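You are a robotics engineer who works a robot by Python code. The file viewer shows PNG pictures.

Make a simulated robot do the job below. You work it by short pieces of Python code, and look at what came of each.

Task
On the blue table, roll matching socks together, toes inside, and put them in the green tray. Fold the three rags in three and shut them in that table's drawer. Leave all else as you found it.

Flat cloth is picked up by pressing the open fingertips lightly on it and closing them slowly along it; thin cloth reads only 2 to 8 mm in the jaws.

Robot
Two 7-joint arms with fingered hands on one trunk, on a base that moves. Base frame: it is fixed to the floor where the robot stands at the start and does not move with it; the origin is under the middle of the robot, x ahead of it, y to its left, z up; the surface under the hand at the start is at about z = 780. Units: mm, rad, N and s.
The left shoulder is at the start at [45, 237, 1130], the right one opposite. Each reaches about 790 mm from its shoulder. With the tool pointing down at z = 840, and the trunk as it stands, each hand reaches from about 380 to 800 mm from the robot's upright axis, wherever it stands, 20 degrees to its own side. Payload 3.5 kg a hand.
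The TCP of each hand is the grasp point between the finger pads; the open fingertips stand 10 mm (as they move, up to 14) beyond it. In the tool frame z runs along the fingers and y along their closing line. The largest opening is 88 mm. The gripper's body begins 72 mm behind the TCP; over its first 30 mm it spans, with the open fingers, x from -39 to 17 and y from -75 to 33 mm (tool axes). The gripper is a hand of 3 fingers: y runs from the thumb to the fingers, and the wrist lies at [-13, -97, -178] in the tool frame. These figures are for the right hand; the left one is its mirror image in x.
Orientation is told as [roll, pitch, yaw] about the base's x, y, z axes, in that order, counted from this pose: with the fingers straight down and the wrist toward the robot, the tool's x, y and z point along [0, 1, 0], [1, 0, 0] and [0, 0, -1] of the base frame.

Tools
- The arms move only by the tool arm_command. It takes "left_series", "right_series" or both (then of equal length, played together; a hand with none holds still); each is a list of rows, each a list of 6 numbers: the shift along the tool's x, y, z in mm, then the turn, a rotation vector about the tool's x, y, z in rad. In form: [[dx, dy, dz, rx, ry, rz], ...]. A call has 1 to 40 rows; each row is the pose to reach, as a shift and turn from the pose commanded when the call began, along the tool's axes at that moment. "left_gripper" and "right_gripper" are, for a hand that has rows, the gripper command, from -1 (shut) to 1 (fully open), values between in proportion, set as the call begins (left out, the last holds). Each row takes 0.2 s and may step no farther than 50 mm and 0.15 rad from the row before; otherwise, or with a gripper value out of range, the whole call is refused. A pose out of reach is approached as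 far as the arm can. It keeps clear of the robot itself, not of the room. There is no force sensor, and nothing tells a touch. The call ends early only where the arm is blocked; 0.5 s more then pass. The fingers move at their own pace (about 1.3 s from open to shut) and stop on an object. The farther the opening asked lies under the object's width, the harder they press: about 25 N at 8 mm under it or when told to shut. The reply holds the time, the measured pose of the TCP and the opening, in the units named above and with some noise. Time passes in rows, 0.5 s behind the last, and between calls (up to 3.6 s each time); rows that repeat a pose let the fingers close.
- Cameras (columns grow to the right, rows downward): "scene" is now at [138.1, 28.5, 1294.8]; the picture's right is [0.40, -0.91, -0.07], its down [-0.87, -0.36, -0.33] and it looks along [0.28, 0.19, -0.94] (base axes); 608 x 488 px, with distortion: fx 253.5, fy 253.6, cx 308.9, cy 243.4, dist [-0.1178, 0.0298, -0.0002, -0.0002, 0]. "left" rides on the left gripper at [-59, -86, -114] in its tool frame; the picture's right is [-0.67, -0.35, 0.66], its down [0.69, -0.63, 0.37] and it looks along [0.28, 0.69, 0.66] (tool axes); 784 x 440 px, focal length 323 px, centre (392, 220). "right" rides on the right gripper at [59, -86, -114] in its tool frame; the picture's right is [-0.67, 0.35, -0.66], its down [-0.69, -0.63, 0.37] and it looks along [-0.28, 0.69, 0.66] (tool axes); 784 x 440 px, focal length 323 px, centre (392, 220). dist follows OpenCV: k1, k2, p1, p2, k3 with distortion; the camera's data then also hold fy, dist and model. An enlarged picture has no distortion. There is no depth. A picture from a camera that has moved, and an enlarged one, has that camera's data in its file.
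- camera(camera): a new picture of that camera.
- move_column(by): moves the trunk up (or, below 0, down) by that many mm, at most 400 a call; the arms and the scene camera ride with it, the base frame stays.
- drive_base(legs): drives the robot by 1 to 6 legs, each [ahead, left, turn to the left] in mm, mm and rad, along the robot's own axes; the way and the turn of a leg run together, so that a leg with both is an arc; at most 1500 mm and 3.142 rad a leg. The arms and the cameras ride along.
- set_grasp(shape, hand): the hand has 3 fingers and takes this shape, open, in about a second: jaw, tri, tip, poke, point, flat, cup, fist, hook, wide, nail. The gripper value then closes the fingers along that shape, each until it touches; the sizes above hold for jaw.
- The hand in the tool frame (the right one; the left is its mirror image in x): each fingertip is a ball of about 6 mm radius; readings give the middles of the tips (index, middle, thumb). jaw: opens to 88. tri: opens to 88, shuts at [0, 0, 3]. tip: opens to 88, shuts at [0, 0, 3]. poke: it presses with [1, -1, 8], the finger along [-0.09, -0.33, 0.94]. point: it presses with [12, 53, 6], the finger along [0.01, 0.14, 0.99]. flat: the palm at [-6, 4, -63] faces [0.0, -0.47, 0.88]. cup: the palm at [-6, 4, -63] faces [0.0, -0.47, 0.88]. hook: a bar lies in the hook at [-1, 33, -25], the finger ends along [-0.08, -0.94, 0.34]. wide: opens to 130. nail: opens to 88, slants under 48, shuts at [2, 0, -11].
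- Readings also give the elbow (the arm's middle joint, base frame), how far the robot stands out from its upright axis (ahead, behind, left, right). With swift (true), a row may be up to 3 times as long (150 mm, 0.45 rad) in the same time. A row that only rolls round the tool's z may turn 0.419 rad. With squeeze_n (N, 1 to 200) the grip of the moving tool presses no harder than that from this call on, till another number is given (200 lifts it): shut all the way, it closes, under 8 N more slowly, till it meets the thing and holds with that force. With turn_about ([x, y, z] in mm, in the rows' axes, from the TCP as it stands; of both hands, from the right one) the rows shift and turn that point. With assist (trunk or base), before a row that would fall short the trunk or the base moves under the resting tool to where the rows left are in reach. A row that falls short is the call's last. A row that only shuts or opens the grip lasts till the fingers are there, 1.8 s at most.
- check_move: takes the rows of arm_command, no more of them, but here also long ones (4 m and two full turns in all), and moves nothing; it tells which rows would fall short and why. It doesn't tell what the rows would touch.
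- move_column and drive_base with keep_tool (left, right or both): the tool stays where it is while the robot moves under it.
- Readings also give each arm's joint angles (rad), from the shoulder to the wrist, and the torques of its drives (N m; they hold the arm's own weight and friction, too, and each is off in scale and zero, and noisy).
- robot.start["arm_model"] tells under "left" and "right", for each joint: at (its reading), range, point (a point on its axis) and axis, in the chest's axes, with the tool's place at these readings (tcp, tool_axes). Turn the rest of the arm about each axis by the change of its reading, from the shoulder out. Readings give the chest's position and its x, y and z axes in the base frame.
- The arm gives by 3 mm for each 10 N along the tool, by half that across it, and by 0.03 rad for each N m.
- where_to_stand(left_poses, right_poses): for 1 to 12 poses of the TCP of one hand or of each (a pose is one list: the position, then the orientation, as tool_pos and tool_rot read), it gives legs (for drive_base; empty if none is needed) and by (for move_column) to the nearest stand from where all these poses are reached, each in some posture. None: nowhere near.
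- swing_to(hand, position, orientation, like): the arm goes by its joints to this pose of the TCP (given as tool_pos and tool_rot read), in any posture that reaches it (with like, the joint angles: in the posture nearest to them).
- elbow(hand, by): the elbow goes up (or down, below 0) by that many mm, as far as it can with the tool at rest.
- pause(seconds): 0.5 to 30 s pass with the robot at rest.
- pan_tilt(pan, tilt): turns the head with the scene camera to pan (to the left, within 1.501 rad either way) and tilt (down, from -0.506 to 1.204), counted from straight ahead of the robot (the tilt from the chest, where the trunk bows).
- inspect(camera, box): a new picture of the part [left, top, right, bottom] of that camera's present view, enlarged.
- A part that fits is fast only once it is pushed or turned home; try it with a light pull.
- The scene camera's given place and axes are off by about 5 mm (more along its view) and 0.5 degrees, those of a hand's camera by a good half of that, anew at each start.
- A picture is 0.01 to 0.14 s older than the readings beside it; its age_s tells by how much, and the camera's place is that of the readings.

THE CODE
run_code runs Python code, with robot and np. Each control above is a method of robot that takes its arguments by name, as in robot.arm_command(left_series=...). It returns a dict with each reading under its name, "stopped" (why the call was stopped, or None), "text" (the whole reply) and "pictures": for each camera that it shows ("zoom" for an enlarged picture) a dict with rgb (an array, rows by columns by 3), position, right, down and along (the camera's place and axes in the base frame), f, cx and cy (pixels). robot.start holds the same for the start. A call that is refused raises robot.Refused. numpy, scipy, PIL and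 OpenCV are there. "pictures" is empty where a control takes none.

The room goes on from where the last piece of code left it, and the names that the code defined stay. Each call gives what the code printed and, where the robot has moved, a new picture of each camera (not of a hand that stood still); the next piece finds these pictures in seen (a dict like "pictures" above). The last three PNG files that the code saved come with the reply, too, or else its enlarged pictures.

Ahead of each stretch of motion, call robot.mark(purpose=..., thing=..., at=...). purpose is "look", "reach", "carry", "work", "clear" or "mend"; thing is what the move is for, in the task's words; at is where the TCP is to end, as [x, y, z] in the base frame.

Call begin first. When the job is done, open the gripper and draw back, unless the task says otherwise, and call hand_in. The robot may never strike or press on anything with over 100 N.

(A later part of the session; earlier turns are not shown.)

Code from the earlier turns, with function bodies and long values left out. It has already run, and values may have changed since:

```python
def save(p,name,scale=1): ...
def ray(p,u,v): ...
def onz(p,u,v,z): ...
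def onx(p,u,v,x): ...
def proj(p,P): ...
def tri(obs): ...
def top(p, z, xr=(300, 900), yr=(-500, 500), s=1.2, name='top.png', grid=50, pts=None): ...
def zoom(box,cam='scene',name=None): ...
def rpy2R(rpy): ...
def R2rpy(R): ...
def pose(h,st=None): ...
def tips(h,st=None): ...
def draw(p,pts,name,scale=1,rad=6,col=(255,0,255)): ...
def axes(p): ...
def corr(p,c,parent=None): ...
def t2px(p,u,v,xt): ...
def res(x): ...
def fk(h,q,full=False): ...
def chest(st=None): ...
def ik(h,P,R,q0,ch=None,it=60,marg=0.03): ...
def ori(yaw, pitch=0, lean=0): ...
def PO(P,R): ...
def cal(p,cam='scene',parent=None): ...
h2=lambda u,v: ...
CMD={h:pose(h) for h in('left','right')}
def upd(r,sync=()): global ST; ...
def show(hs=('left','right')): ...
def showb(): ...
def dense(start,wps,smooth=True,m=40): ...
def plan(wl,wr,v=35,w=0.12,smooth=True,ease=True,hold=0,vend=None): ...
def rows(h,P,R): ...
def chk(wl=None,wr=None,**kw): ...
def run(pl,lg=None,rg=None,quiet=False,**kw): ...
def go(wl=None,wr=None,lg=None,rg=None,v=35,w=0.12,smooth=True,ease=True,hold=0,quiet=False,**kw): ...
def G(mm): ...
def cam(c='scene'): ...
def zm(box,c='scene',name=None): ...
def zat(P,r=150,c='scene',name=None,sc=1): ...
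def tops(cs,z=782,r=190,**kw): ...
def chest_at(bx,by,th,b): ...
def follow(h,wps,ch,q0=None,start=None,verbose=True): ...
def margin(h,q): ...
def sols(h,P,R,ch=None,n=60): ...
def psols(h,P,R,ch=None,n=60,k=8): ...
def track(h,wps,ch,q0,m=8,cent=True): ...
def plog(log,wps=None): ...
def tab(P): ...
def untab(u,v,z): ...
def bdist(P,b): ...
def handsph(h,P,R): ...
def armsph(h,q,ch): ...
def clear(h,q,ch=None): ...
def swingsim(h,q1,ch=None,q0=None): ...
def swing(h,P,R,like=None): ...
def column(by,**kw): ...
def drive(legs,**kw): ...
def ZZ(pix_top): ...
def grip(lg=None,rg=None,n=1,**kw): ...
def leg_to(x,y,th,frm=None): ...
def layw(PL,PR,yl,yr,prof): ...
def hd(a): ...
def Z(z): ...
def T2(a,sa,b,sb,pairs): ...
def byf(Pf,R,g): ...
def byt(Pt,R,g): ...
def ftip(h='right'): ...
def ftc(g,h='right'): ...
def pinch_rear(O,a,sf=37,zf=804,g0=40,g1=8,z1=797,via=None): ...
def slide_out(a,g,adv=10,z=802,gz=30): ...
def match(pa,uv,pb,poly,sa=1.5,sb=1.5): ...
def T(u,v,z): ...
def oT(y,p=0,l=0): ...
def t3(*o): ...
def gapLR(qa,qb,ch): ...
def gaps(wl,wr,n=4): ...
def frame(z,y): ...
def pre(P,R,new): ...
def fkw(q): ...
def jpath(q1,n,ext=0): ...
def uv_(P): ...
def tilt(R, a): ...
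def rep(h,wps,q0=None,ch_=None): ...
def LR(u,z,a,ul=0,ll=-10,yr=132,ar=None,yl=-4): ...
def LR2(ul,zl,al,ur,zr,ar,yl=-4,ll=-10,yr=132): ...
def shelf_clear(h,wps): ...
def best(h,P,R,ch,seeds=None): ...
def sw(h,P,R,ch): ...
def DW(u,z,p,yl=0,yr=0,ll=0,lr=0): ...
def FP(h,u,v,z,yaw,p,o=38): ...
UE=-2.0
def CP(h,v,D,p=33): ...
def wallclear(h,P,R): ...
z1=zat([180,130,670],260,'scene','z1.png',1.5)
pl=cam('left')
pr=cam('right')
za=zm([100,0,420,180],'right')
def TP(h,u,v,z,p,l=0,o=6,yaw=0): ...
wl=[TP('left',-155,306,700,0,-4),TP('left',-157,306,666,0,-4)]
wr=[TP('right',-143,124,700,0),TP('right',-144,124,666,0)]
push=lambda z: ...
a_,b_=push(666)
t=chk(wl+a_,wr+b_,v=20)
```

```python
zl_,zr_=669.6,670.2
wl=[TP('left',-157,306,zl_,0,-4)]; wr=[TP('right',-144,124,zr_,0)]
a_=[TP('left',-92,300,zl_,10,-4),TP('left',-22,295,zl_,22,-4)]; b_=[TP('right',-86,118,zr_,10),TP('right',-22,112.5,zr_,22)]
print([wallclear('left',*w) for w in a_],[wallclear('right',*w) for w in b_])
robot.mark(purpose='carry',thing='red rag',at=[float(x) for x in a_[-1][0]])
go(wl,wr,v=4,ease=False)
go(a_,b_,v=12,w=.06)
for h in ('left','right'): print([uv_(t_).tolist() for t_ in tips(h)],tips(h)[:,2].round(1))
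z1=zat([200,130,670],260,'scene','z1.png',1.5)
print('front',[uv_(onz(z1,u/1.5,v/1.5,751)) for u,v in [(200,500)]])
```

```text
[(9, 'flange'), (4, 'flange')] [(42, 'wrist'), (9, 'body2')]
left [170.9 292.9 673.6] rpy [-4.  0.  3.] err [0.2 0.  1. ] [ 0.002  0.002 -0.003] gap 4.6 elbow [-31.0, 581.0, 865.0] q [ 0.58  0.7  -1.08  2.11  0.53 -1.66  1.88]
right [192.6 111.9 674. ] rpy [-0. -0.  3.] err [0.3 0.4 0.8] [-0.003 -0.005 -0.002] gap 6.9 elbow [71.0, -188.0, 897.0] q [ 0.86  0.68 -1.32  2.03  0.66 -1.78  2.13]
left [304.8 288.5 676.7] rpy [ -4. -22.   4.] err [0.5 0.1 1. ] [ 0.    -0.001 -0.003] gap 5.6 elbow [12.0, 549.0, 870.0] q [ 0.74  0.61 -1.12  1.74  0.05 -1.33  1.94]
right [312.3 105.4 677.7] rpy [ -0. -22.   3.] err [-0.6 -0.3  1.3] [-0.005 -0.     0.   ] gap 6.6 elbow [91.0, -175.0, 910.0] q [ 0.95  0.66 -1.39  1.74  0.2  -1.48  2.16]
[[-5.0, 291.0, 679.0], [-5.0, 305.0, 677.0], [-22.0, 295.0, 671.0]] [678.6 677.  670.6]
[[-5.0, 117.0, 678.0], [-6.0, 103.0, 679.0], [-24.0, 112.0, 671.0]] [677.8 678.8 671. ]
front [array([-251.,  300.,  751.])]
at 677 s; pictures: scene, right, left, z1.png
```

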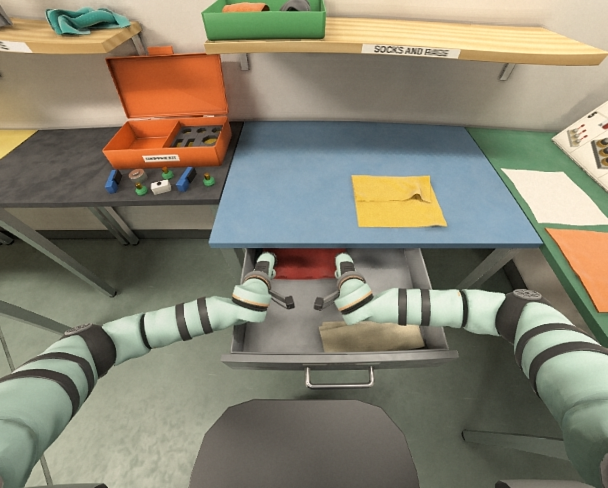

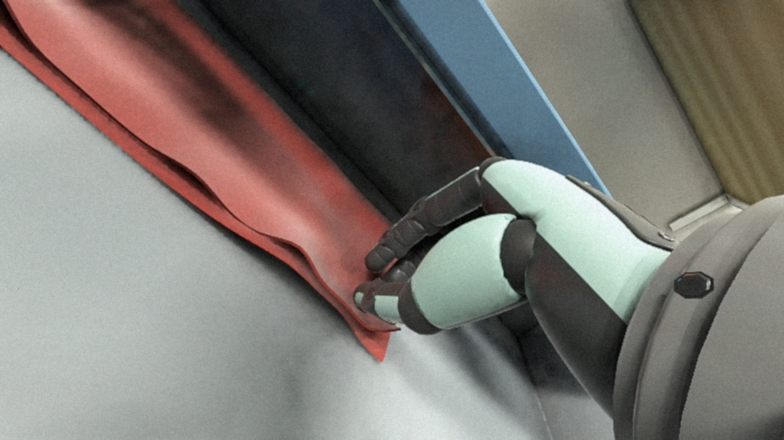

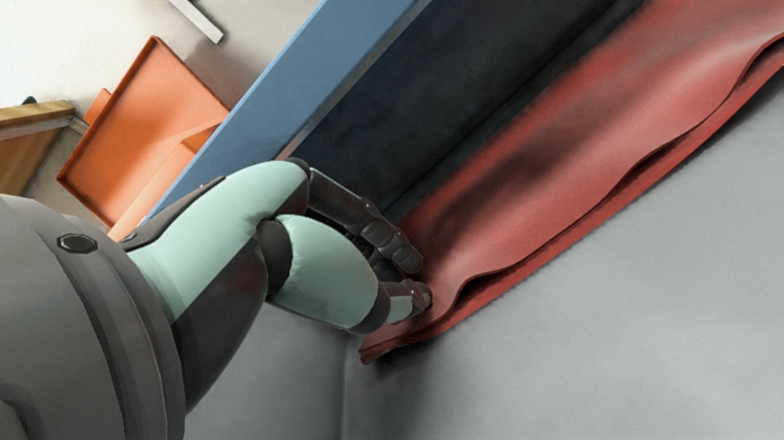

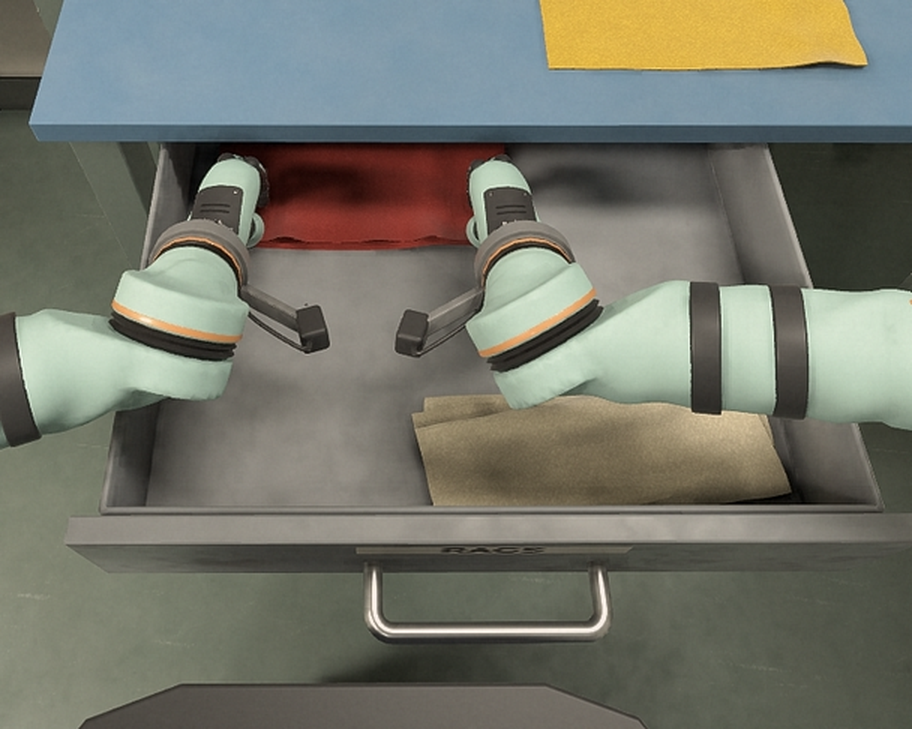

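```python
wl=[TP('left',-32,295,686,21,-4),TP('left',-85,285,745,12,-2),TP('left',-110,330,830,3,0)]
wr=[TP('right',-32,113,686,21),TP('right',-110,122,725,2),TP('right',-190,135,725,-22)]
print([wallclear('left',*w) for w in wl],[wallclear('right',*w) for w in wr])
t=chk(wl,wr,v=22,w=.1); print(gaps(wl,wr))
if 'short' not in t:
    robot.mark(purpose='mend',thing='white rag',at=[float(x) for x in wr[-1][0]])
    go(wl,wr,v=22,w=.1)
    za=zat([125,110,672],85,'scene','za.png',1.5)
    pr=cam('right'); save(pr,'r.png',1.5)
```

```text
[(3, 'knuckle'), (49, 'knuckle'), (120, 'knuckle')] [(1, 'knuckle'), (56, 'knuckle'), (52, 'thumb')]
11 rows: every row is in reach
left fingertips at the last pose, as now bent (base frame): [[226.0, 314.0, 831.0], [225.0, 328.0, 831.0], [208.0, 319.0, 830.0]]
right fingertips at the last pose, as now bent (base frame): [[153.0, 126.0, 718.0], [154.0, 112.0, 718.0], [136.0, 120.0, 725.0]]
([18, 13, 4, -3, 5, 24, 49, 62], [183, 178, 170, 166, 176, 197, 223, 237])
left [216.8 319.4 833.6] rpy [-0. -3.  2.] err [0.4 0.5 0.1] [-0.002 -0.005 -0.005] gap 6.3 elbow [9.0, 566.0, 879.0] q [ 0.7   0.64 -0.65  2.35  1.09 -2.28  1.87]
right [145.8 120.5 724. ] rpy [-0. 22.  2.] err [-0.5  0.2 -0.4] [-0.002 -0.    -0.004] gap 5.9 elbow [97.0, -179.0, 921.0] q [ 0.96  0.68 -1.18  2.12  1.34 -2.01  2.18]
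at 680 s; pictures: scene, right, left, za.png, r.png
```

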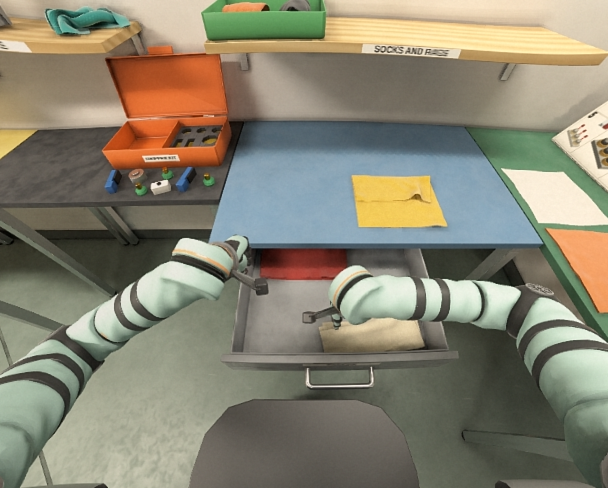

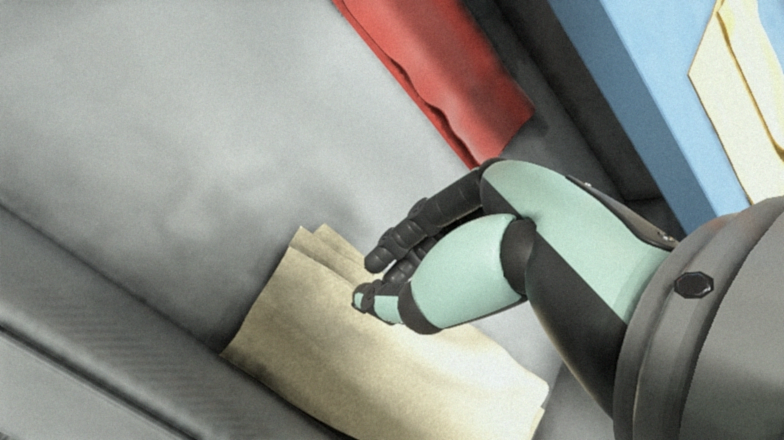

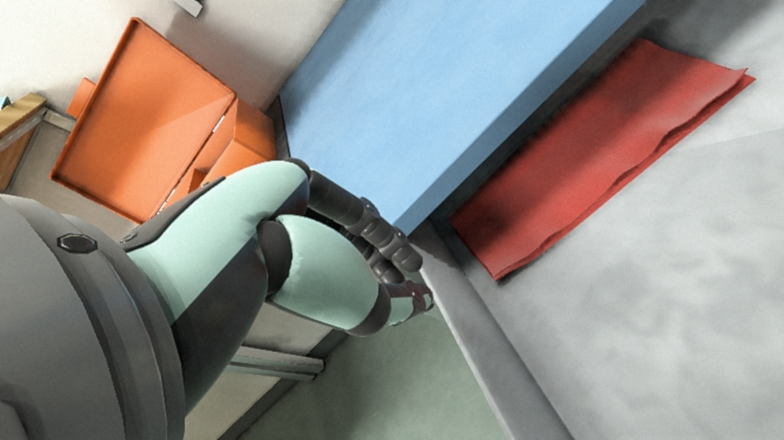

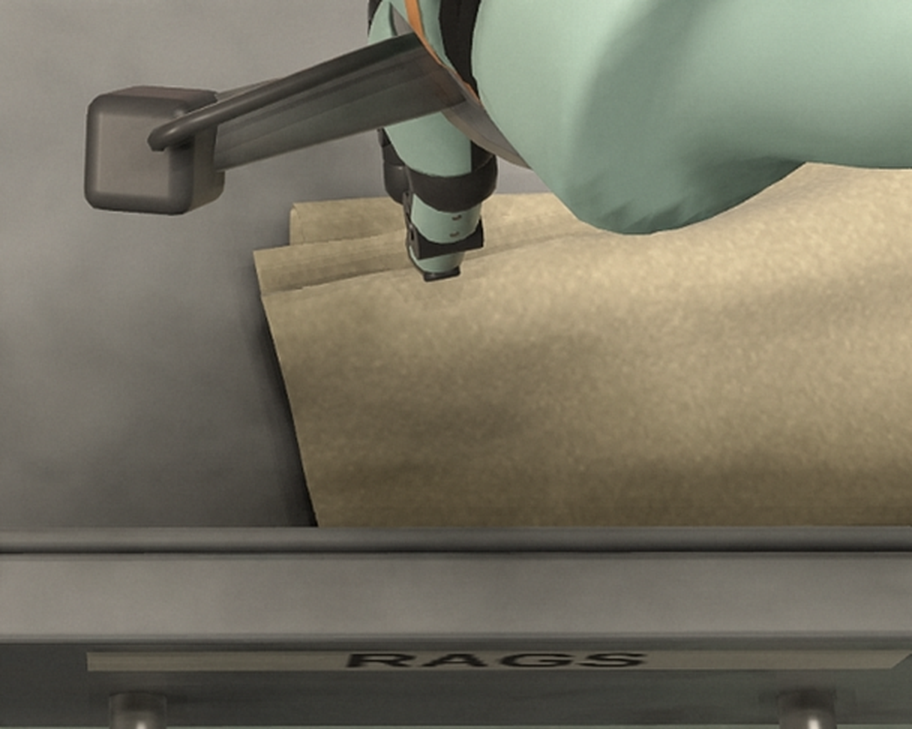

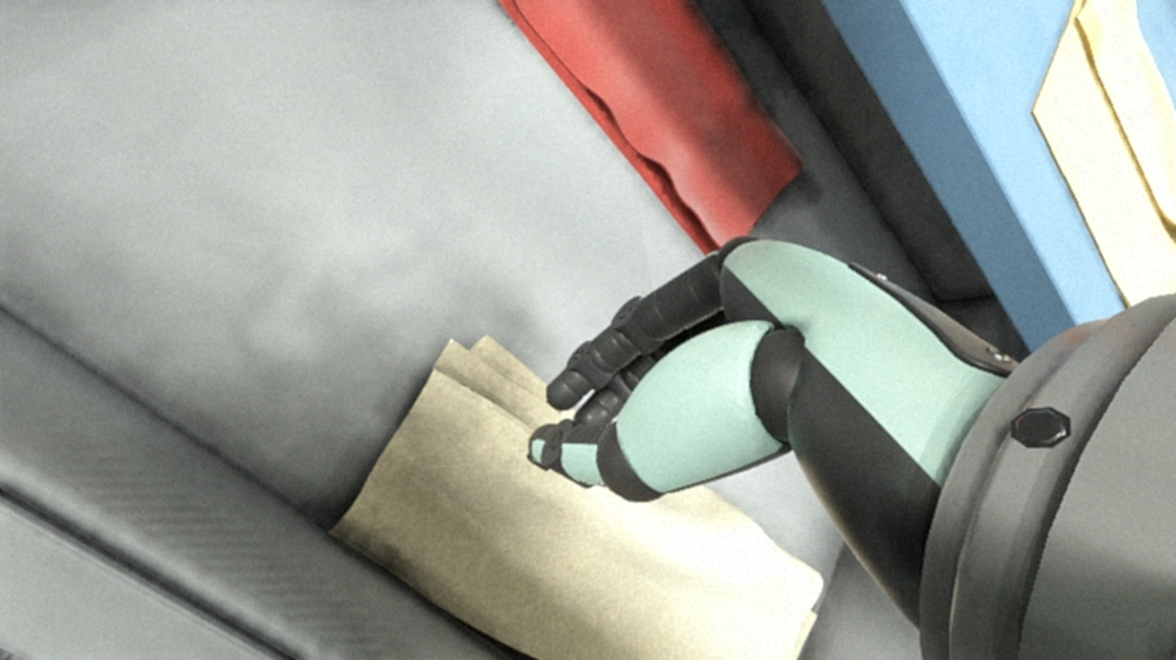

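```python
for n,a,b in [('F hem',(254,250),(452,340)),('pleat',(262,295),(437,368)),('lower crest',(294,204),(486,336))]:
    P,e=t3((za,*a),(pr,*b)); print(n,uv_(P),np.round(e,1))
for uv in [(400,425),(370,475),(350,505)]:
    P,e,q=match(pr,uv,za,[(262,295),(283,355),(300,440),(317,526)]); print(uv,uv_(P),round(float(e),1),q)
for z in (664,670): print('front corner',uv_(onz(pr,331/1.5,531/1.5,z)),uv_(onz(pr,420/1.5,595/1.5,z)))
print('back wall',uv_(onz(pr,935/1.5,300/1.5,661)),'red far corner',uv_(onz(pr,801/1.5,167/1.5,665)))
zr=zm([200,200,420,400],'right'); save(zr,'zr.png',1.5)
```

```text
F hem [-172.  170.  657.] [0.3 0.3]
pleat [-187.  169.  673.] [0.5 0.5]
lower crest [-160.  160.  654.] [0.1 0.1]
(400, 425) [-210.  161.  648.] 0.0 [296. 422.]
(370, 475) [-230.  159.  662.] 0.0 [312. 499.]
(350, 505) [-239.  160.  678.] 0.5 [317. 526.]
front corner [-251.  157.  664.] [-252.  116.  664.]
front corner [-250.  158.  670.] [-251.  118.  670.]
back wall [107. -84. 661.] red far corner [ 61.  83. 665.]
at 680 s; pictures: zr.png
```

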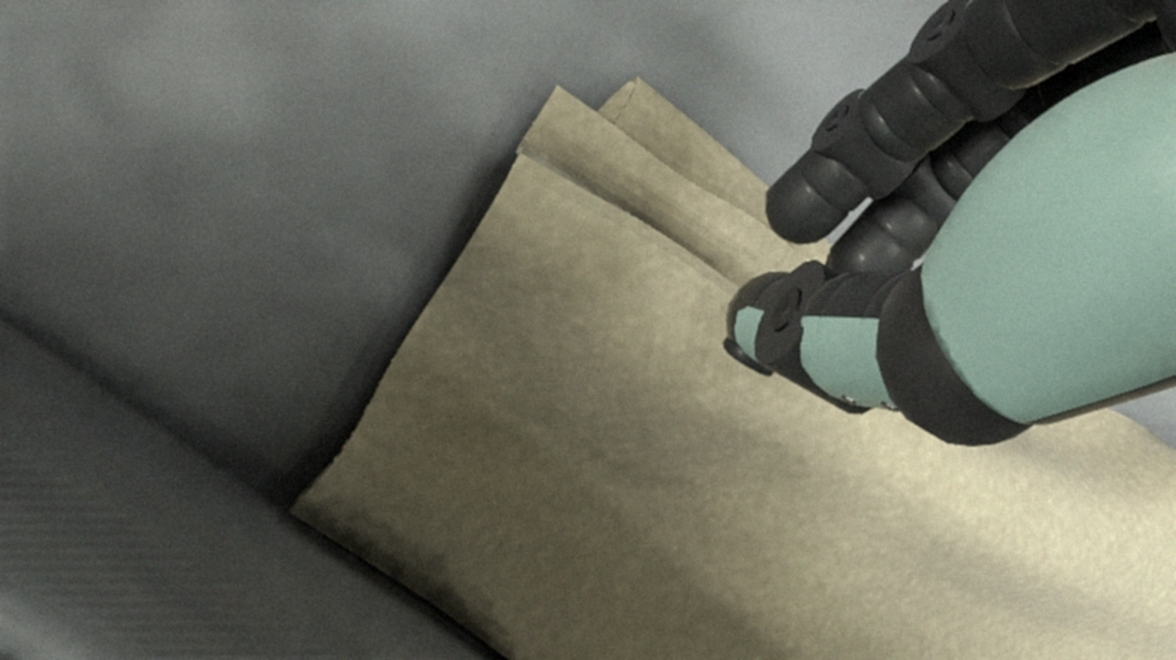

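```python
top([zr],668,xr=(60,190),yr=(60,190),s=6,grid=10,name='top.png')
def MP(h,u,v,z,p,l,yaw=0,o=6):
    # pose with the middle fingertip's centre at (u,v,z)
    R=oT(yaw,p,l); return (T(u,v,z)-R@np.array([9.5 if h=='left' else -9.5,o/2+6,2.7]),R)
pinL=[MP('left',-200,215,770,-14,-20,-8),MP('left',-214,156,700,-18,-28,-12),MP('left',-214,154,668,-18,-28,-12)]
strR=[MP('right',-176,130,722,-25,14,4),MP('right',-173,140,700,-27,26,8),MP('right',-172,144,671.5,-27,26,8)]
print([wallclear('left',*w) for w in pinL],[wallclear('right',*w) for w in strR])
rep('left',pinL); rep('right',strR)
t=chk(pinL,strR,v=25,w=.1); print(gaps(pinL,strR))
```

```text
[(73, 'thumb'), (4, 'thumb'), (0, 'body')] [(55, 'thumb'), (53, 'thumb'), (36, 'knuckle')]
left [-209.  209.  778.] e 0.0 0.0 margin 0.2 q [ 0.96  0.71 -1.18  2.31  1.07 -1.66  2.1 ] wrist [ 71. 276. 958.] elbow [ 60. 561. 925.]
left [-223.  152.  709.] e 0.2 0.001 margin 0.47 q [ 1.18  0.62 -1.58  2.05  0.8  -1.08  2.12] wrist [ 83. 245. 879.] elbow [103. 521. 954.]
left [-223.  150.  677.] e 0.0 0.0 margin 0.56 q [ 1.24  0.57 -1.72  1.95  0.68 -0.94  2.21] wrist [ 84. 242. 847.] elbow [114. 504. 961.]
right [-184.  137.  730.] e 0.0 0.0 margin 0.37 q [ 1.08  0.88 -1.32  2.14  1.24 -1.4   1.9 ] wrist [138.  60. 923.] elbow [ 107. -221.  974.]
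right [-181.  145.  710.] e 0.0 0.0 margin 0.49 q [ 1.03  0.93 -1.35  2.03  1.23 -0.98  1.55] wrist [159.  31. 886.] elbow [  94. -236.  972.]
right [-180.  149.  681.] e 0.0 0.0 margin 0.57 q [ 1.07  0.89 -1.46  1.95  1.16 -0.87  1.55] wrist [160.  35. 858.] elbow [ 102. -224.  969.]
13 rows: every row is in reach
left fingertips at the last pose, as now bent (base frame): [[110.0, 125.0, 674.0], [112.0, 137.0, 668.0], [95.0, 135.0, 678.0]]
right fingertips at the last pose, as now bent (base frame): [[151.0, 143.0, 677.0], [154.0, 130.0, 671.0], [137.0, 132.0, 683.0]]
([57, 52, 47, 43, 38, 31, 24, 18, 6, 2, 1], [220, 196, 171, 146, 121, 95, 70, 51, 43, 43, 43])
at 680 s; pictures: scene, top.png
```

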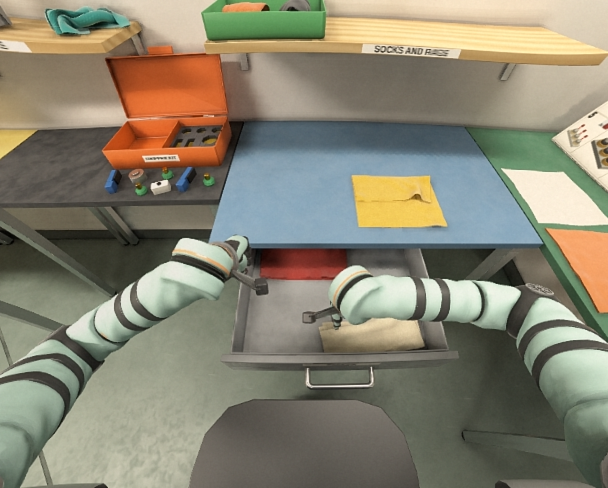

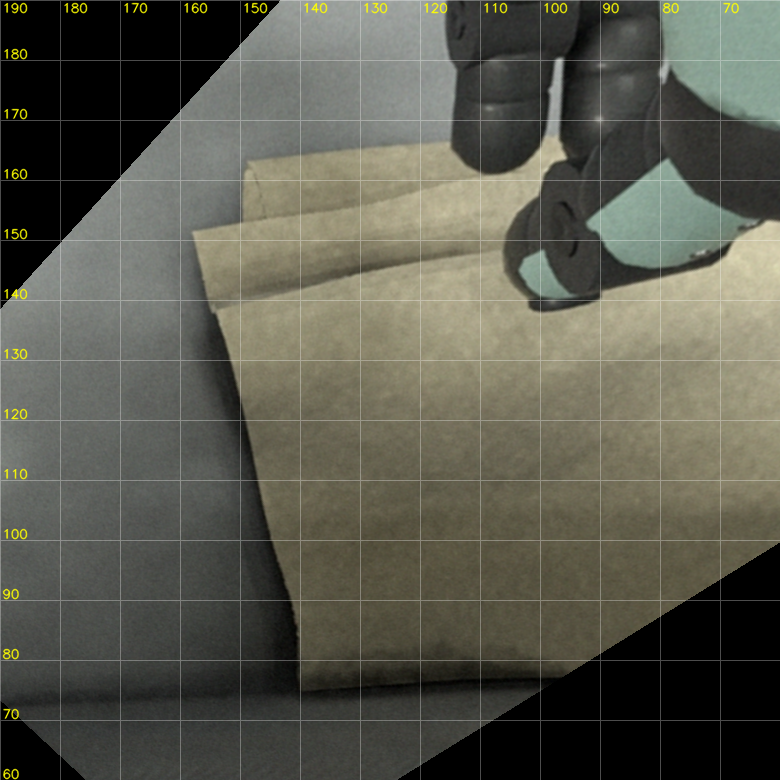

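```python
NB=(-215,10,0.0); ch2=chest_at(*NB,-26)
hovL=FP('left',160,44,850,0,1.5); hovR=FP('right',165,-146,850,15,1.5)
pL=pre(*hovL,NB); pR=pre(*hovR,NB)
wl=[(T(-60,300,850),oT(0,3)),(T(30,250,855),oT(0,2)),pL]; wr=[(T(-150,90,800),oT(2,-12)),(T(-30,50,855),oT(8,-2)),pR]
La=rep('left',wl); Lb=rep('right',wr)
rep('left',[hovL,FP('left',180,44,787,0,1.5)],La[-1][3],ch2); rep('right',[hovR,FP('right',184,-146,787,15,1.5)],Lb[-1][3],ch2)
t=chk(wl,wr,v=38); g=gaps(wl,wr); print(g,[wallclear('right',*w) for w in wr])
if 'short' not in t and min(g[0])>5:
    robot.mark(purpose='reach',thing='yellow rag',at=[float(x) for x in FP('left',180,44,787,0,1.5)[0]])
    go(wl,wr,lg=G(38),rg=G(38),v=38)
    drive([leg_to(*NB)])
    pl=cam('left'); pr=cam('right'); zy=zat([480,-58,785],165,'scene')
    top([zy],784,xr=(340,640),yr=(-210,100),s=2.8,grid=50,name='top.png'); top([pl,pr],784,xr=(340,640),yr=(-210,100),s=2.8,grid=50,name='top2.png')
```

```text
left [-60. 300. 850.] e 0.1 0.0 margin 0.34 q [ 1.11  0.8  -0.98  2.18  1.2  -2.03  2.06] wrist [ 152.  299. 1023.] elbow [ 86. 575. 979.]
left [ 30. 250. 855.] e 0.0 0.0 margin 0.78 q [ 1.28  0.61 -0.99  1.73  1.15 -1.83  1.81] wrist [ 248.  253. 1029.] elbow [126. 511. 993.]
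left [135. 237. 852.] e 0.0 0.0 margin 0.81 q [ 1.43  0.41 -0.99  1.13  1.07 -1.51  1.47] wrist [ 354.  240. 1028.] elbow [ 150.  442. 1017.]
right [-150.   90.  800.] e 0.2 0.0 margin 0.19 q [ 1.19  0.95 -1.24  2.32  1.36 -1.89  2.18] wrist [122.  59. 994.] elbow [ 118. -227. 1010.]
right [-30.  50. 855.] e 0.0 0.0 margin 0.43 q [ 1.21  1.07 -1.05  2.09  1.27 -1.56  1.64] wrist [ 214.   13. 1036.] elbow [ 108. -254. 1042.]
right [149.  45. 852.] e 0.0 0.0 margin 1.17 q [ 1.35  0.77 -1.    1.22  1.35 -1.13  0.76] wrist [ 389.   -1. 1028.] elbow [ 156. -170. 1031.]
left [135.  42. 852.] e 0.0 0.0 margin 0.82 q [ 1.44  0.42 -0.99  1.14  1.08 -1.52  1.49] wrist [ 364.   50. 1027.] elbow [ 172.  264. 1016.]
left [155.  42. 789.] e 0.0 0.0 margin 0.72 q [ 1.41  0.32 -1.05  0.89  0.96 -1.27  1.36] wrist [384.  51. 964.] elbow [166. 236. 998.]
right [ 140. -151.  852.] e 0.0 0.0 margin 1.18 q [ 1.35  0.78 -0.99  1.23  1.35 -1.14  0.77] wrist [ 387. -193. 1028.] elbow [ 148. -352. 1030.]
right [ 159. -151.  789.] e 0.2 0.0 margin 0.97 q [ 1.3   0.65 -1.01  1.    1.28 -0.97  0.61] wrist [ 406. -192.  965.] elbow [ 152. -321. 1001.]
12 rows: every row is in reach
left fingertips at the last pose, as now bent (base frame): [[467.0, 233.0, 850.0], [465.0, 247.0, 850.0], [448.0, 236.0, 850.0]]
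right fingertips at the last pose, as now bent (base frame): [[486.0, 53.0, 849.0], [492.0, 41.0, 850.0], [471.0, 42.0, 849.0]]
([60, 60, 62, 65, 65, 64, 62, 60, 57, 53, 50, 48, 47, 47, 48], [236, 236, 235, 232, 227, 221, 216, 211, 206, 201, 198, 195, 194, 193, 193]) [(111, 'knuckle'), (123, 'knuckle'), (116, 'thumb')]
left [457.5 236.9 852.5] rpy [ 0. -2.  5.] err [ 0.9 -0.2  0.2] [ 0.004 -0.004 -0.002] gap 36.6 elbow [138.0, 428.0, 980.0] q [ 1.31  0.31 -0.71  1.16  0.9  -1.65  1.38]
right [480.5  46.2 852. ] rpy [-0. -1. 21.] err [ 0.7  0.3 -0.3] [-0.003  0.002  0.003] gap 36.3 elbow [151.0, -164.0, 1006.0] q [ 1.26  0.72 -0.8   1.24  1.27 -1.26  0.74]
base [-215.5, 5.6, 0.003] chest [-176.8, 5.4, 1094.8] 12.1 travel [-175.0, 279.0] out [750.0, 260.0, 310.0, 430.0] head [0.0, 0.749] t 685.0
left [467.   39.4 852.5] rpy [ 0. -2.  3.] err [0. 0. 0.] [0. 0. 0.] gap 36.6 elbow [157.0, 244.0, 980.0] q [ 1.31  0.31 -0.71  1.16  0.9  -1.65  1.38]
right [ 481.5 -152.1  852. ] rpy [-0. -1. 18.] err [0. 0. 0.] [0. 0. 0.] gap 36.3 elbow [142.0, -348.0, 1006.0] q [ 1.26  0.72 -0.8   1.24  1.27 -1.26  0.74]
at 685 s; pictures: scene, right, left, top.png, top2.png
```

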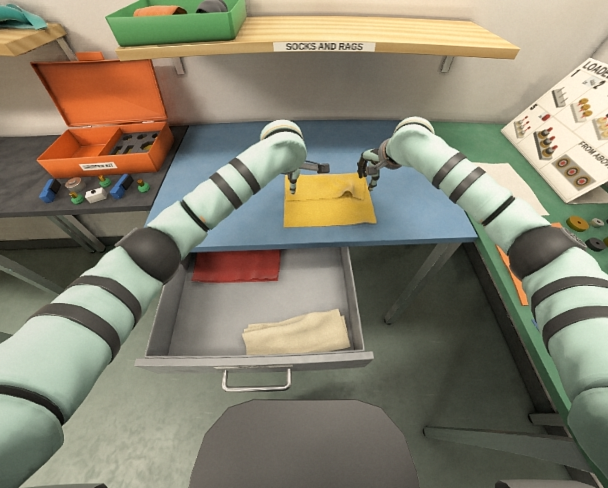

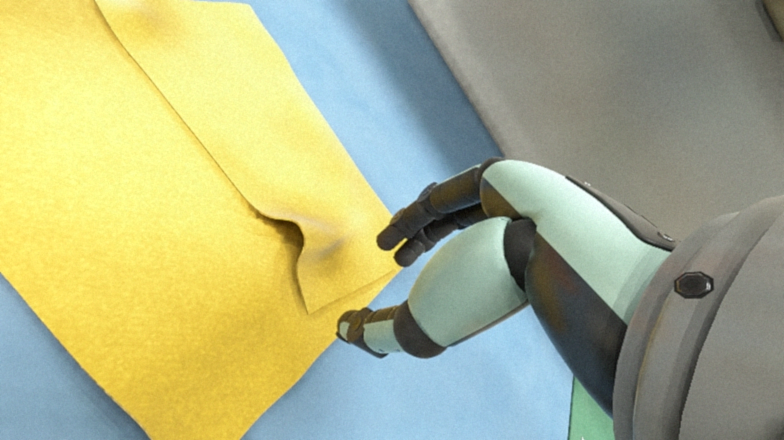

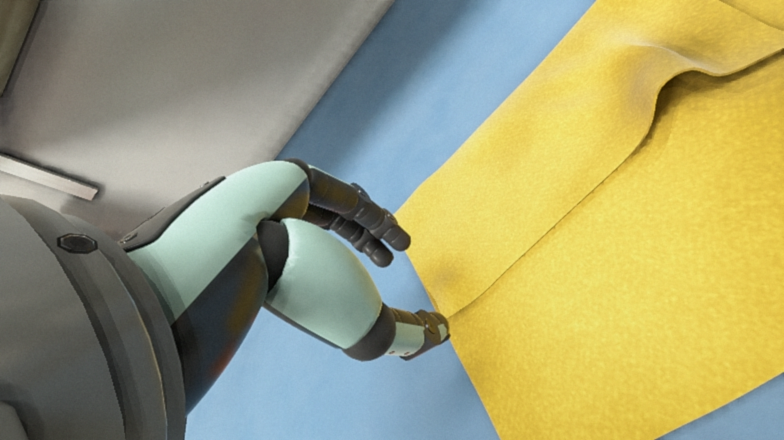

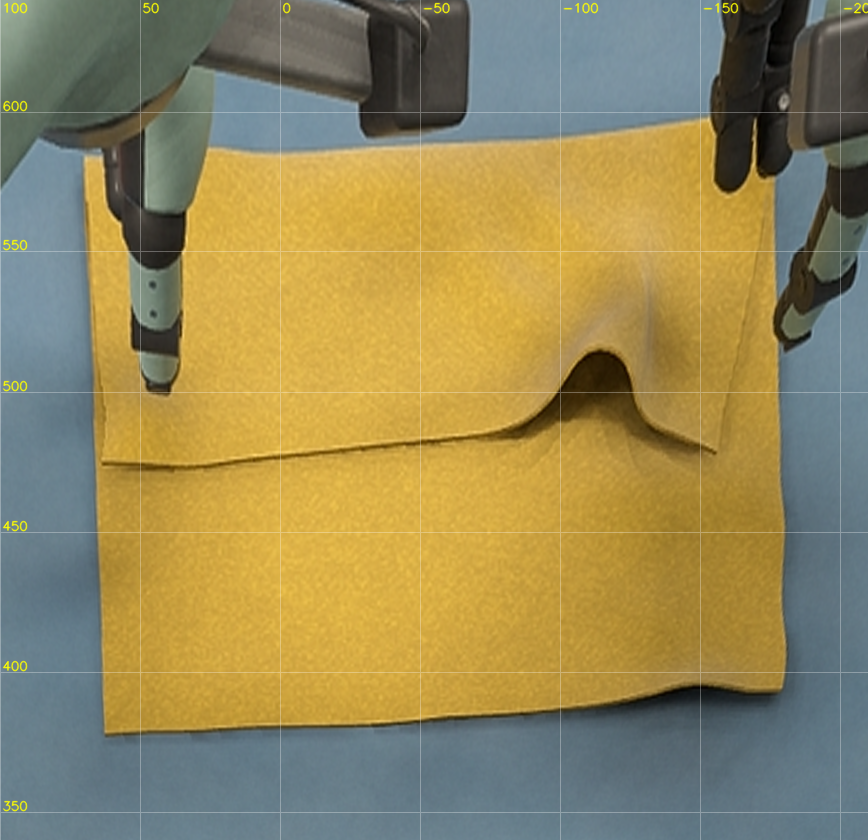

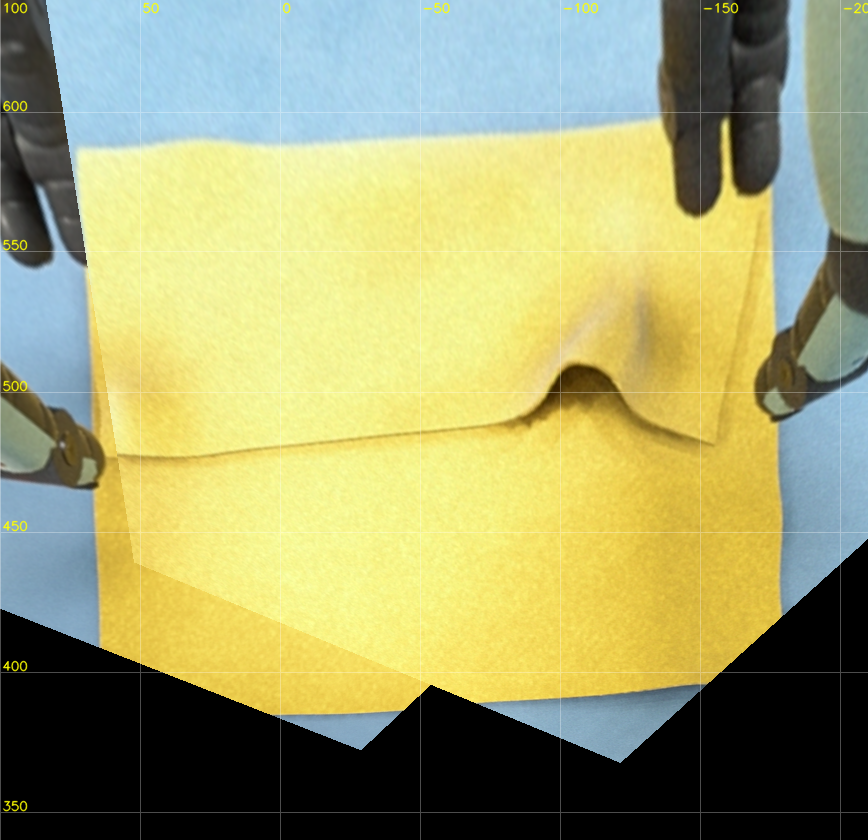

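```python
ZF=787.4
wl=[FP('left',178,44,ZF+26,0,1.5),FP('left',180,44,ZF,0,1.5)]
wr=[FP('right',183,-149,ZF+26,14,1.5,48),FP('right',185,-149,ZF,14,1.5,48)]
robot.mark(purpose='reach',thing='yellow rag',at=[float(x) for x in wl[-1][0]])
go(wl,wr,lg=G(38),rg=G(48),v=12)
for h in ('left','right'): print([uv_(t_).tolist() for t_ in tips(h)],tips(h)[:,2].round(1))
eL=pose('left')[0][2]-CMD['left'][0][2]; eR=pose('right')[0][2]-CMD['right'][0][2]
if eL>0.7 and eR>0.7:
    P,R=CMD['right']; th_=P+R@np.array([0,-30,3.])
    w2=[(th_-oT(y,1.5)@np.array([0,-30,3.]),oT(y,1.5)) for y in (6,-2)]
    robot.mark(purpose='work',thing='yellow rag',at=[float(x) for x in w2[-1][0]])
    go(None,w2,w=.07)
    print([uv_(t_).tolist() for t_ in tips('right')])
pl=cam('left'); pr=cam('right'); zy=zat([480,-58,785],165,'scene')
top([zy],784,xr=(340,640),yr=(-210,100),s=2.8,grid=50,name='top.png')
```

```text
left [485.6  43.6 791.5] rpy [ 0. -2.  3.] err [-0.2  0.3  1.8] [ 0.004 -0.005 -0.002] gap 37.0 elbow [151.9, 228.0, 971.0] q [ 1.3   0.25 -0.77  0.92  0.78 -1.37  1.27]
right [ 495.2 -152.5  792. ] rpy [ 0. -2. 17.] err [-0.2  0.3  2.4] [ 0.001 -0.002  0.006] gap 47.5 elbow [142.0, -325.0, 982.0] q [ 1.22  0.62 -0.82  1.06  1.18 -1.09  0.63]
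[[181.0, 37.0, 789.0], [180.0, 51.0, 790.0], [130.0, 43.0, 789.0]] [789.5 789.9 788.5]
[[182.0, -142.0, 790.0], [186.0, -155.0, 790.0], [126.0, -161.0, 788.0]] [790.2 789.8 787.8]
right [ 496.9 -160.   792. ] rpy [ 0. -2.  1.] err [0.2 1.1 2.4] [ 0.005 -0.005  0.005] gap 47.5 elbow [143.0, -319.0, 978.0] q [ 1.21  0.59 -0.82  1.09  1.   -1.22  1.04]
[[186.0, -158.0, 790.0], [186.0, -171.0, 789.0], [126.0, -162.0, 789.0]]
at 688 s; pictures: scene, right, left, top.png
```

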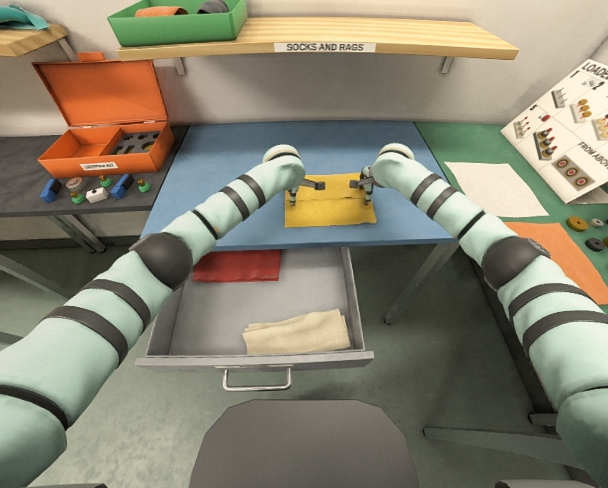

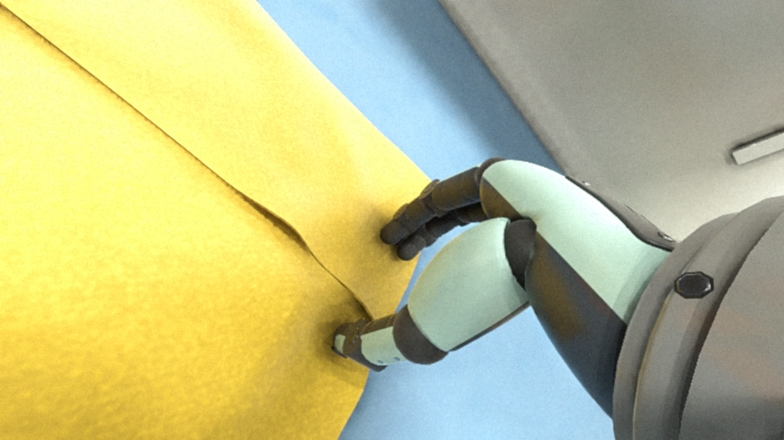

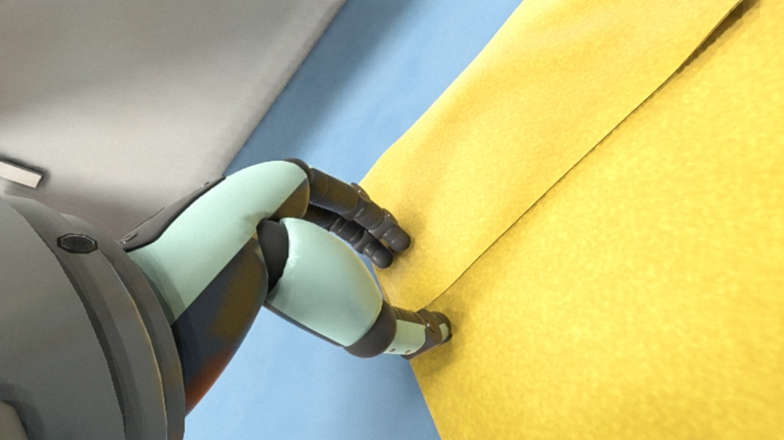

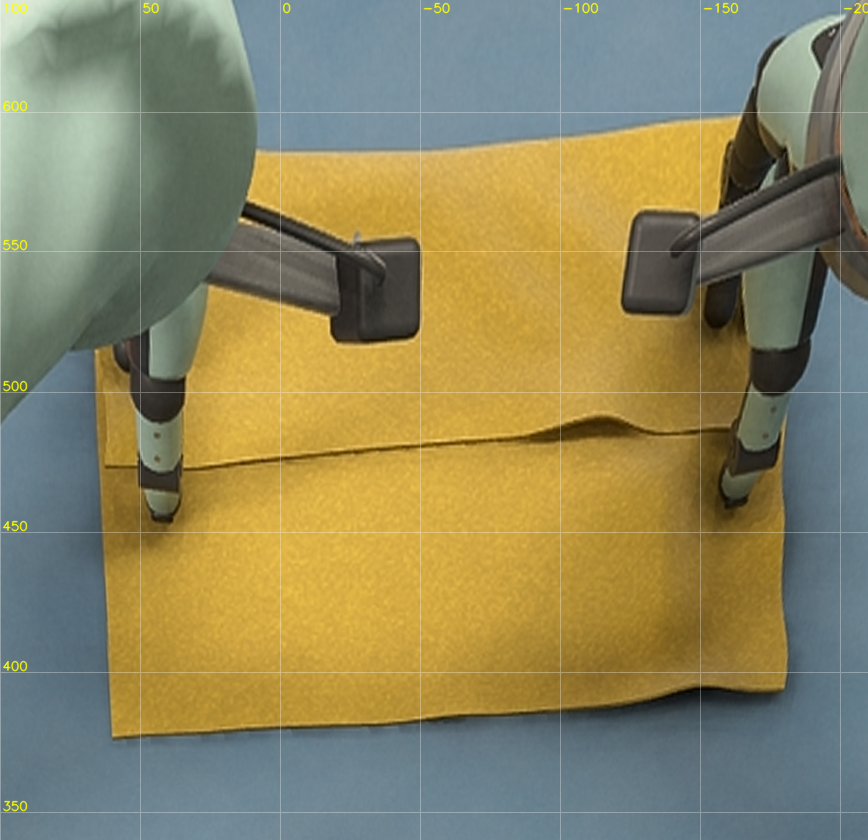

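```python
ZF=787.5; vL,vR=44+128,-165.6+128
wl=[FP('left',150,44+70,ZF,0,1.5),FP('left',105,vL-8,ZF,0,1.5),FP('left',UE+33,vL,ZF,0,1.5)]
wr=[FP('right',154,-165.6+70,ZF+.3,-1.3,1.5,48),FP('right',107,vR-8,ZF+.3,-.6,1.5,48),FP('right',UE+34,vR,ZF+.2,0,1.5,48)]
t=chk(wl,wr,v=16); g=gaps(wl,wr); print(g)
if 'short' not in t and min(g[0])>5:
    robot.mark(purpose='work',thing='yellow rag',at=[float(x) for x in wl[-1][0]])
    go(wl,wr,v=16)
    for h in ('left','right'): print([uv_(t_).tolist() for t_ in tips(h)],tips(h)[:,2].round(1))
    z1=zat([335,60,760],170,'scene','z1.png',1.5)
```

```text
15 rows: every row is in reach
left fingertips at the last pose, as now bent (base frame): [[355.0, 161.0, 788.0], [355.0, 175.0, 787.0], [305.0, 163.0, 787.0]]
right fingertips at the last pose, as now bent (base frame): [[365.0, -36.0, 788.0], [367.0, -49.0, 787.0], [305.0, -43.0, 787.0]]
([32, 32, 33, 34, 34, 35, 35, 36, 36], [205, 205, 205, 205, 205, 205, 206, 206, 206])
left [330.2 164.9 791.1] rpy [ 0. -2.  3.] err [-0.7  0.8  1.3] [ 0.002 -0.004 -0.002] gap 38.0 elbow [57.0, 397.0, 906.0] q [ 0.8   0.71 -0.67  1.94  0.93 -1.8   1.56]
right [335.8 -40.3 791.4] rpy [ 0. -2.  3.] err [-0.8  1.2  1.5] [ 0.002 -0.004 -0.002] gap 48.5 elbow [112.0, -316.0, 924.0] q [ 1.03  0.53 -0.9   1.78  0.93 -1.81  1.7 ]
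[[31.0, 166.0, 789.0], [30.0, 180.0, 789.0], [-21.0, 170.0, 787.0]] [789.1 789.1 787.1]
[[32.0, -29.0, 789.0], [32.0, -44.0, 789.0], [-30.0, -35.0, 789.0]] [788.6 788.5 788.6]
at 692 s; pictures: scene, right, left, z1.png
```

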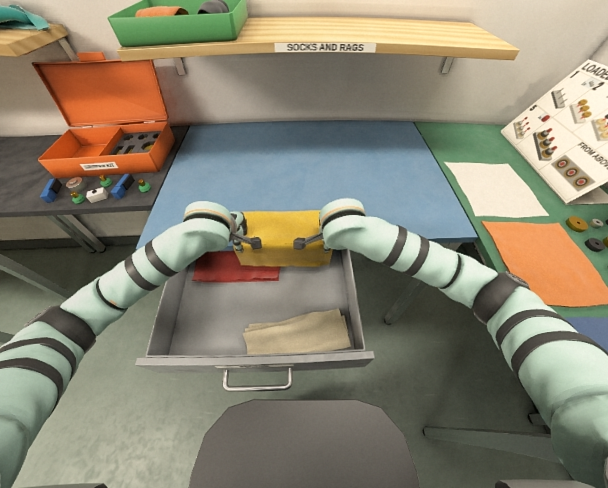

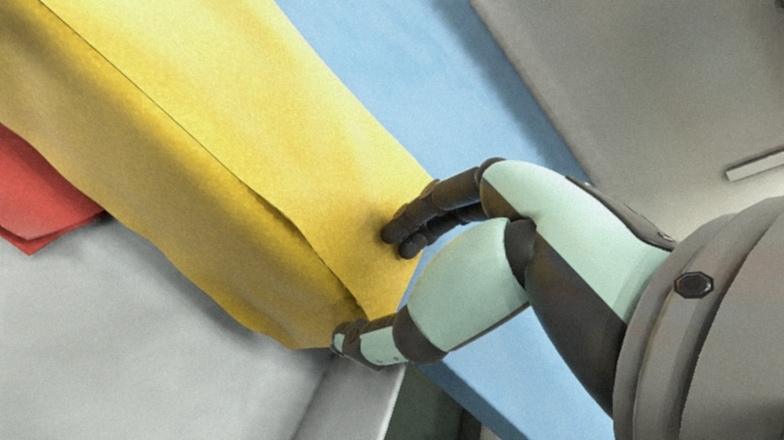

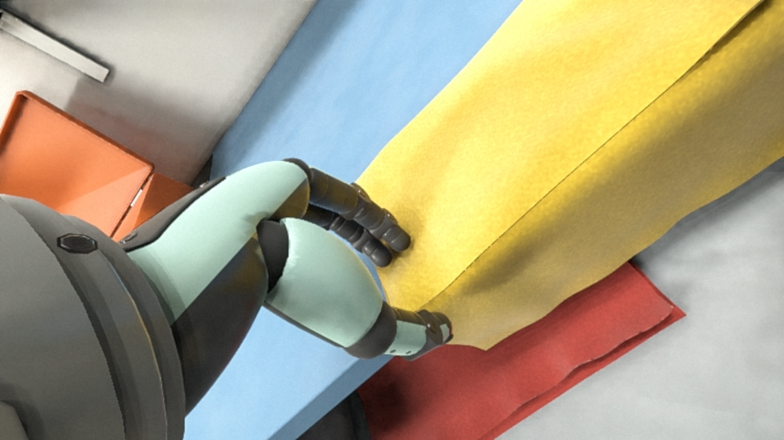

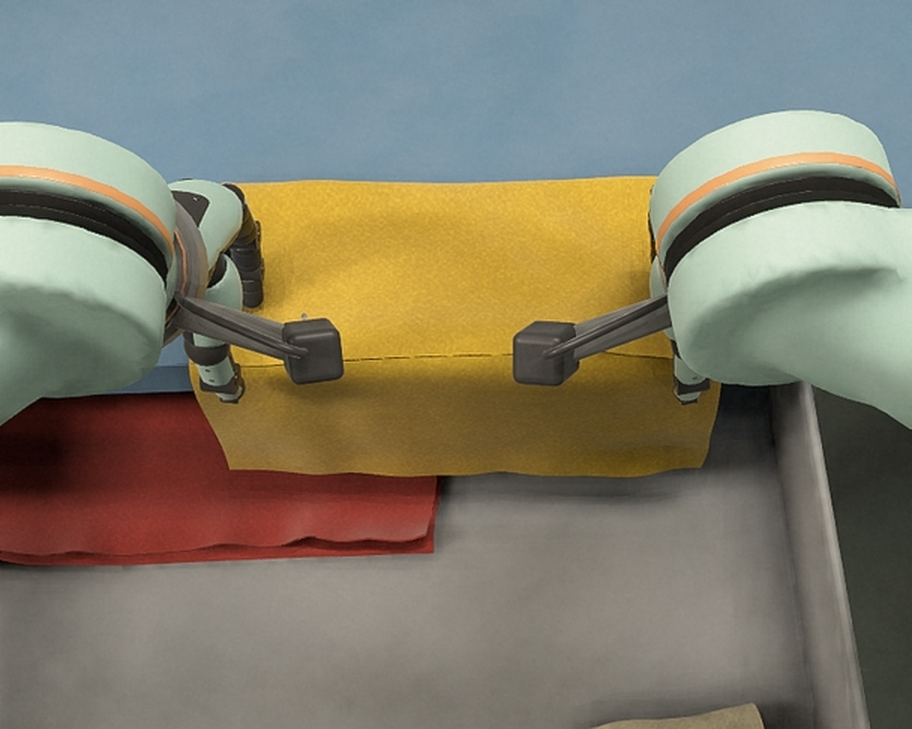

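```python
ZF=787.3
wl=[FP('left',UE+33,vL,ZF,0,p) for p in (12,22.5)]+[CP('left',vL,50)]; wr=[FP('right',UE+34,vR,ZF,0,p) for p in (12,22.5)]+[CP('right',vR,50)]
t=chk(wl,wr,v=14,w=.09); g=gaps(wl,wr); print(g,[wallclear('left',*w) for w in wl])
if 'short' not in t and min(g[0])>5:
    robot.mark(purpose='work',thing='yellow rag',at=[float(x) for x in CP('left',vL,14)[0]])
    go(wl,wr,rg=G(38),v=14,w=.09)
    for h in ('left','right'): print([uv_(t_).tolist() for t_ in tips(h)])
    ok=all(uv_(tips(h)[2])[0]>-13.5 for h in ('left','right')); print(ok)
    if ok:
        go([CP('left',vL,14)],[CP('right',vR,14)],lg=-1,rg=-1,v=1.4,ease=False,squeeze_n=7)
        for h in ('left','right'): print([uv_(t_).tolist() for t_ in tips(h)])
    zl=zm([300,150,620,400],'left'); save(zl,'zl.png',1.5)
    zr=zm([170,150,490,400],'right'); save(zr,'zr.png',1.5)
    z1=zat([335,60,760],170,'scene','z1.png',1.5)
```

```text
8 rows: every row is in reach
left fingertips at the last pose, as now bent (base frame): [[358.0, 161.0, 788.0], [358.0, 175.0, 787.0], [315.0, 163.0, 760.0]]
right fingertips at the last pose, as now bent (base frame): [[372.0, -34.0, 790.0], [373.0, -49.0, 789.0], [321.0, -43.0, 758.0]]
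([36, 36, 36, 36, 36], [206, 206, 206, 206, 206]) [(63, 'knuckle'), (61, 'thumb'), (55, 'thumb')]
left [334.6 165.2 777.4] rpy [ -0. -33.   3.] err [-1.7  0.9  1.2] [-0.002 -0.    -0.001] gap 37.3 elbow [1.0, 413.0, 875.0] q [ 0.6   0.73 -0.84  2.01 -0.   -1.4   1.74]
right [344.2 -39.6 777.7] rpy [ -0. -33.   3.] err [-1.8  1.4  1.5] [-0.004 -0.     0.001] gap 38.9 elbow [77.0, -334.0, 891.0] q [ 0.89  0.56 -1.13  1.85  0.09 -1.56  1.92]
[[33.0, 166.0, 789.0], [34.0, 180.0, 788.0], [-10.0, 170.0, 761.0]]
[[32.0, -29.0, 789.0], [33.0, -43.0, 789.0], [-10.0, -35.0, 763.0]]
True
left [320.1 164.5 786.3] rpy [ -0. -33.   3.] err [-1.1  0.9  0.3] [-0.003  0.002 -0.002] gap 12.2 elbow [-5.0, 417.0, 874.0] q [ 0.57  0.74 -0.84  2.08  0.02 -1.45  1.73]
right [329.6 -40.4 787. ] rpy [  0. -33.   3.] err [-1.3  1.3  1. ] [ 0.004 -0.002  0.001] gap 7.3 elbow [73.0, -339.0, 890.0] q [ 0.87  0.57 -1.12  1.92  0.11 -1.62  1.93]
[[1.0, 166.0, 789.0], [8.0, 180.0, 792.0], [-10.0, 171.0, 782.0]]
[[6.0, -29.0, 791.0], [7.0, -43.0, 791.0], [-7.0, -34.0, 783.0]]
at 698 s; pictures: scene, right, left, zl.png, zr.png, z1.png
```

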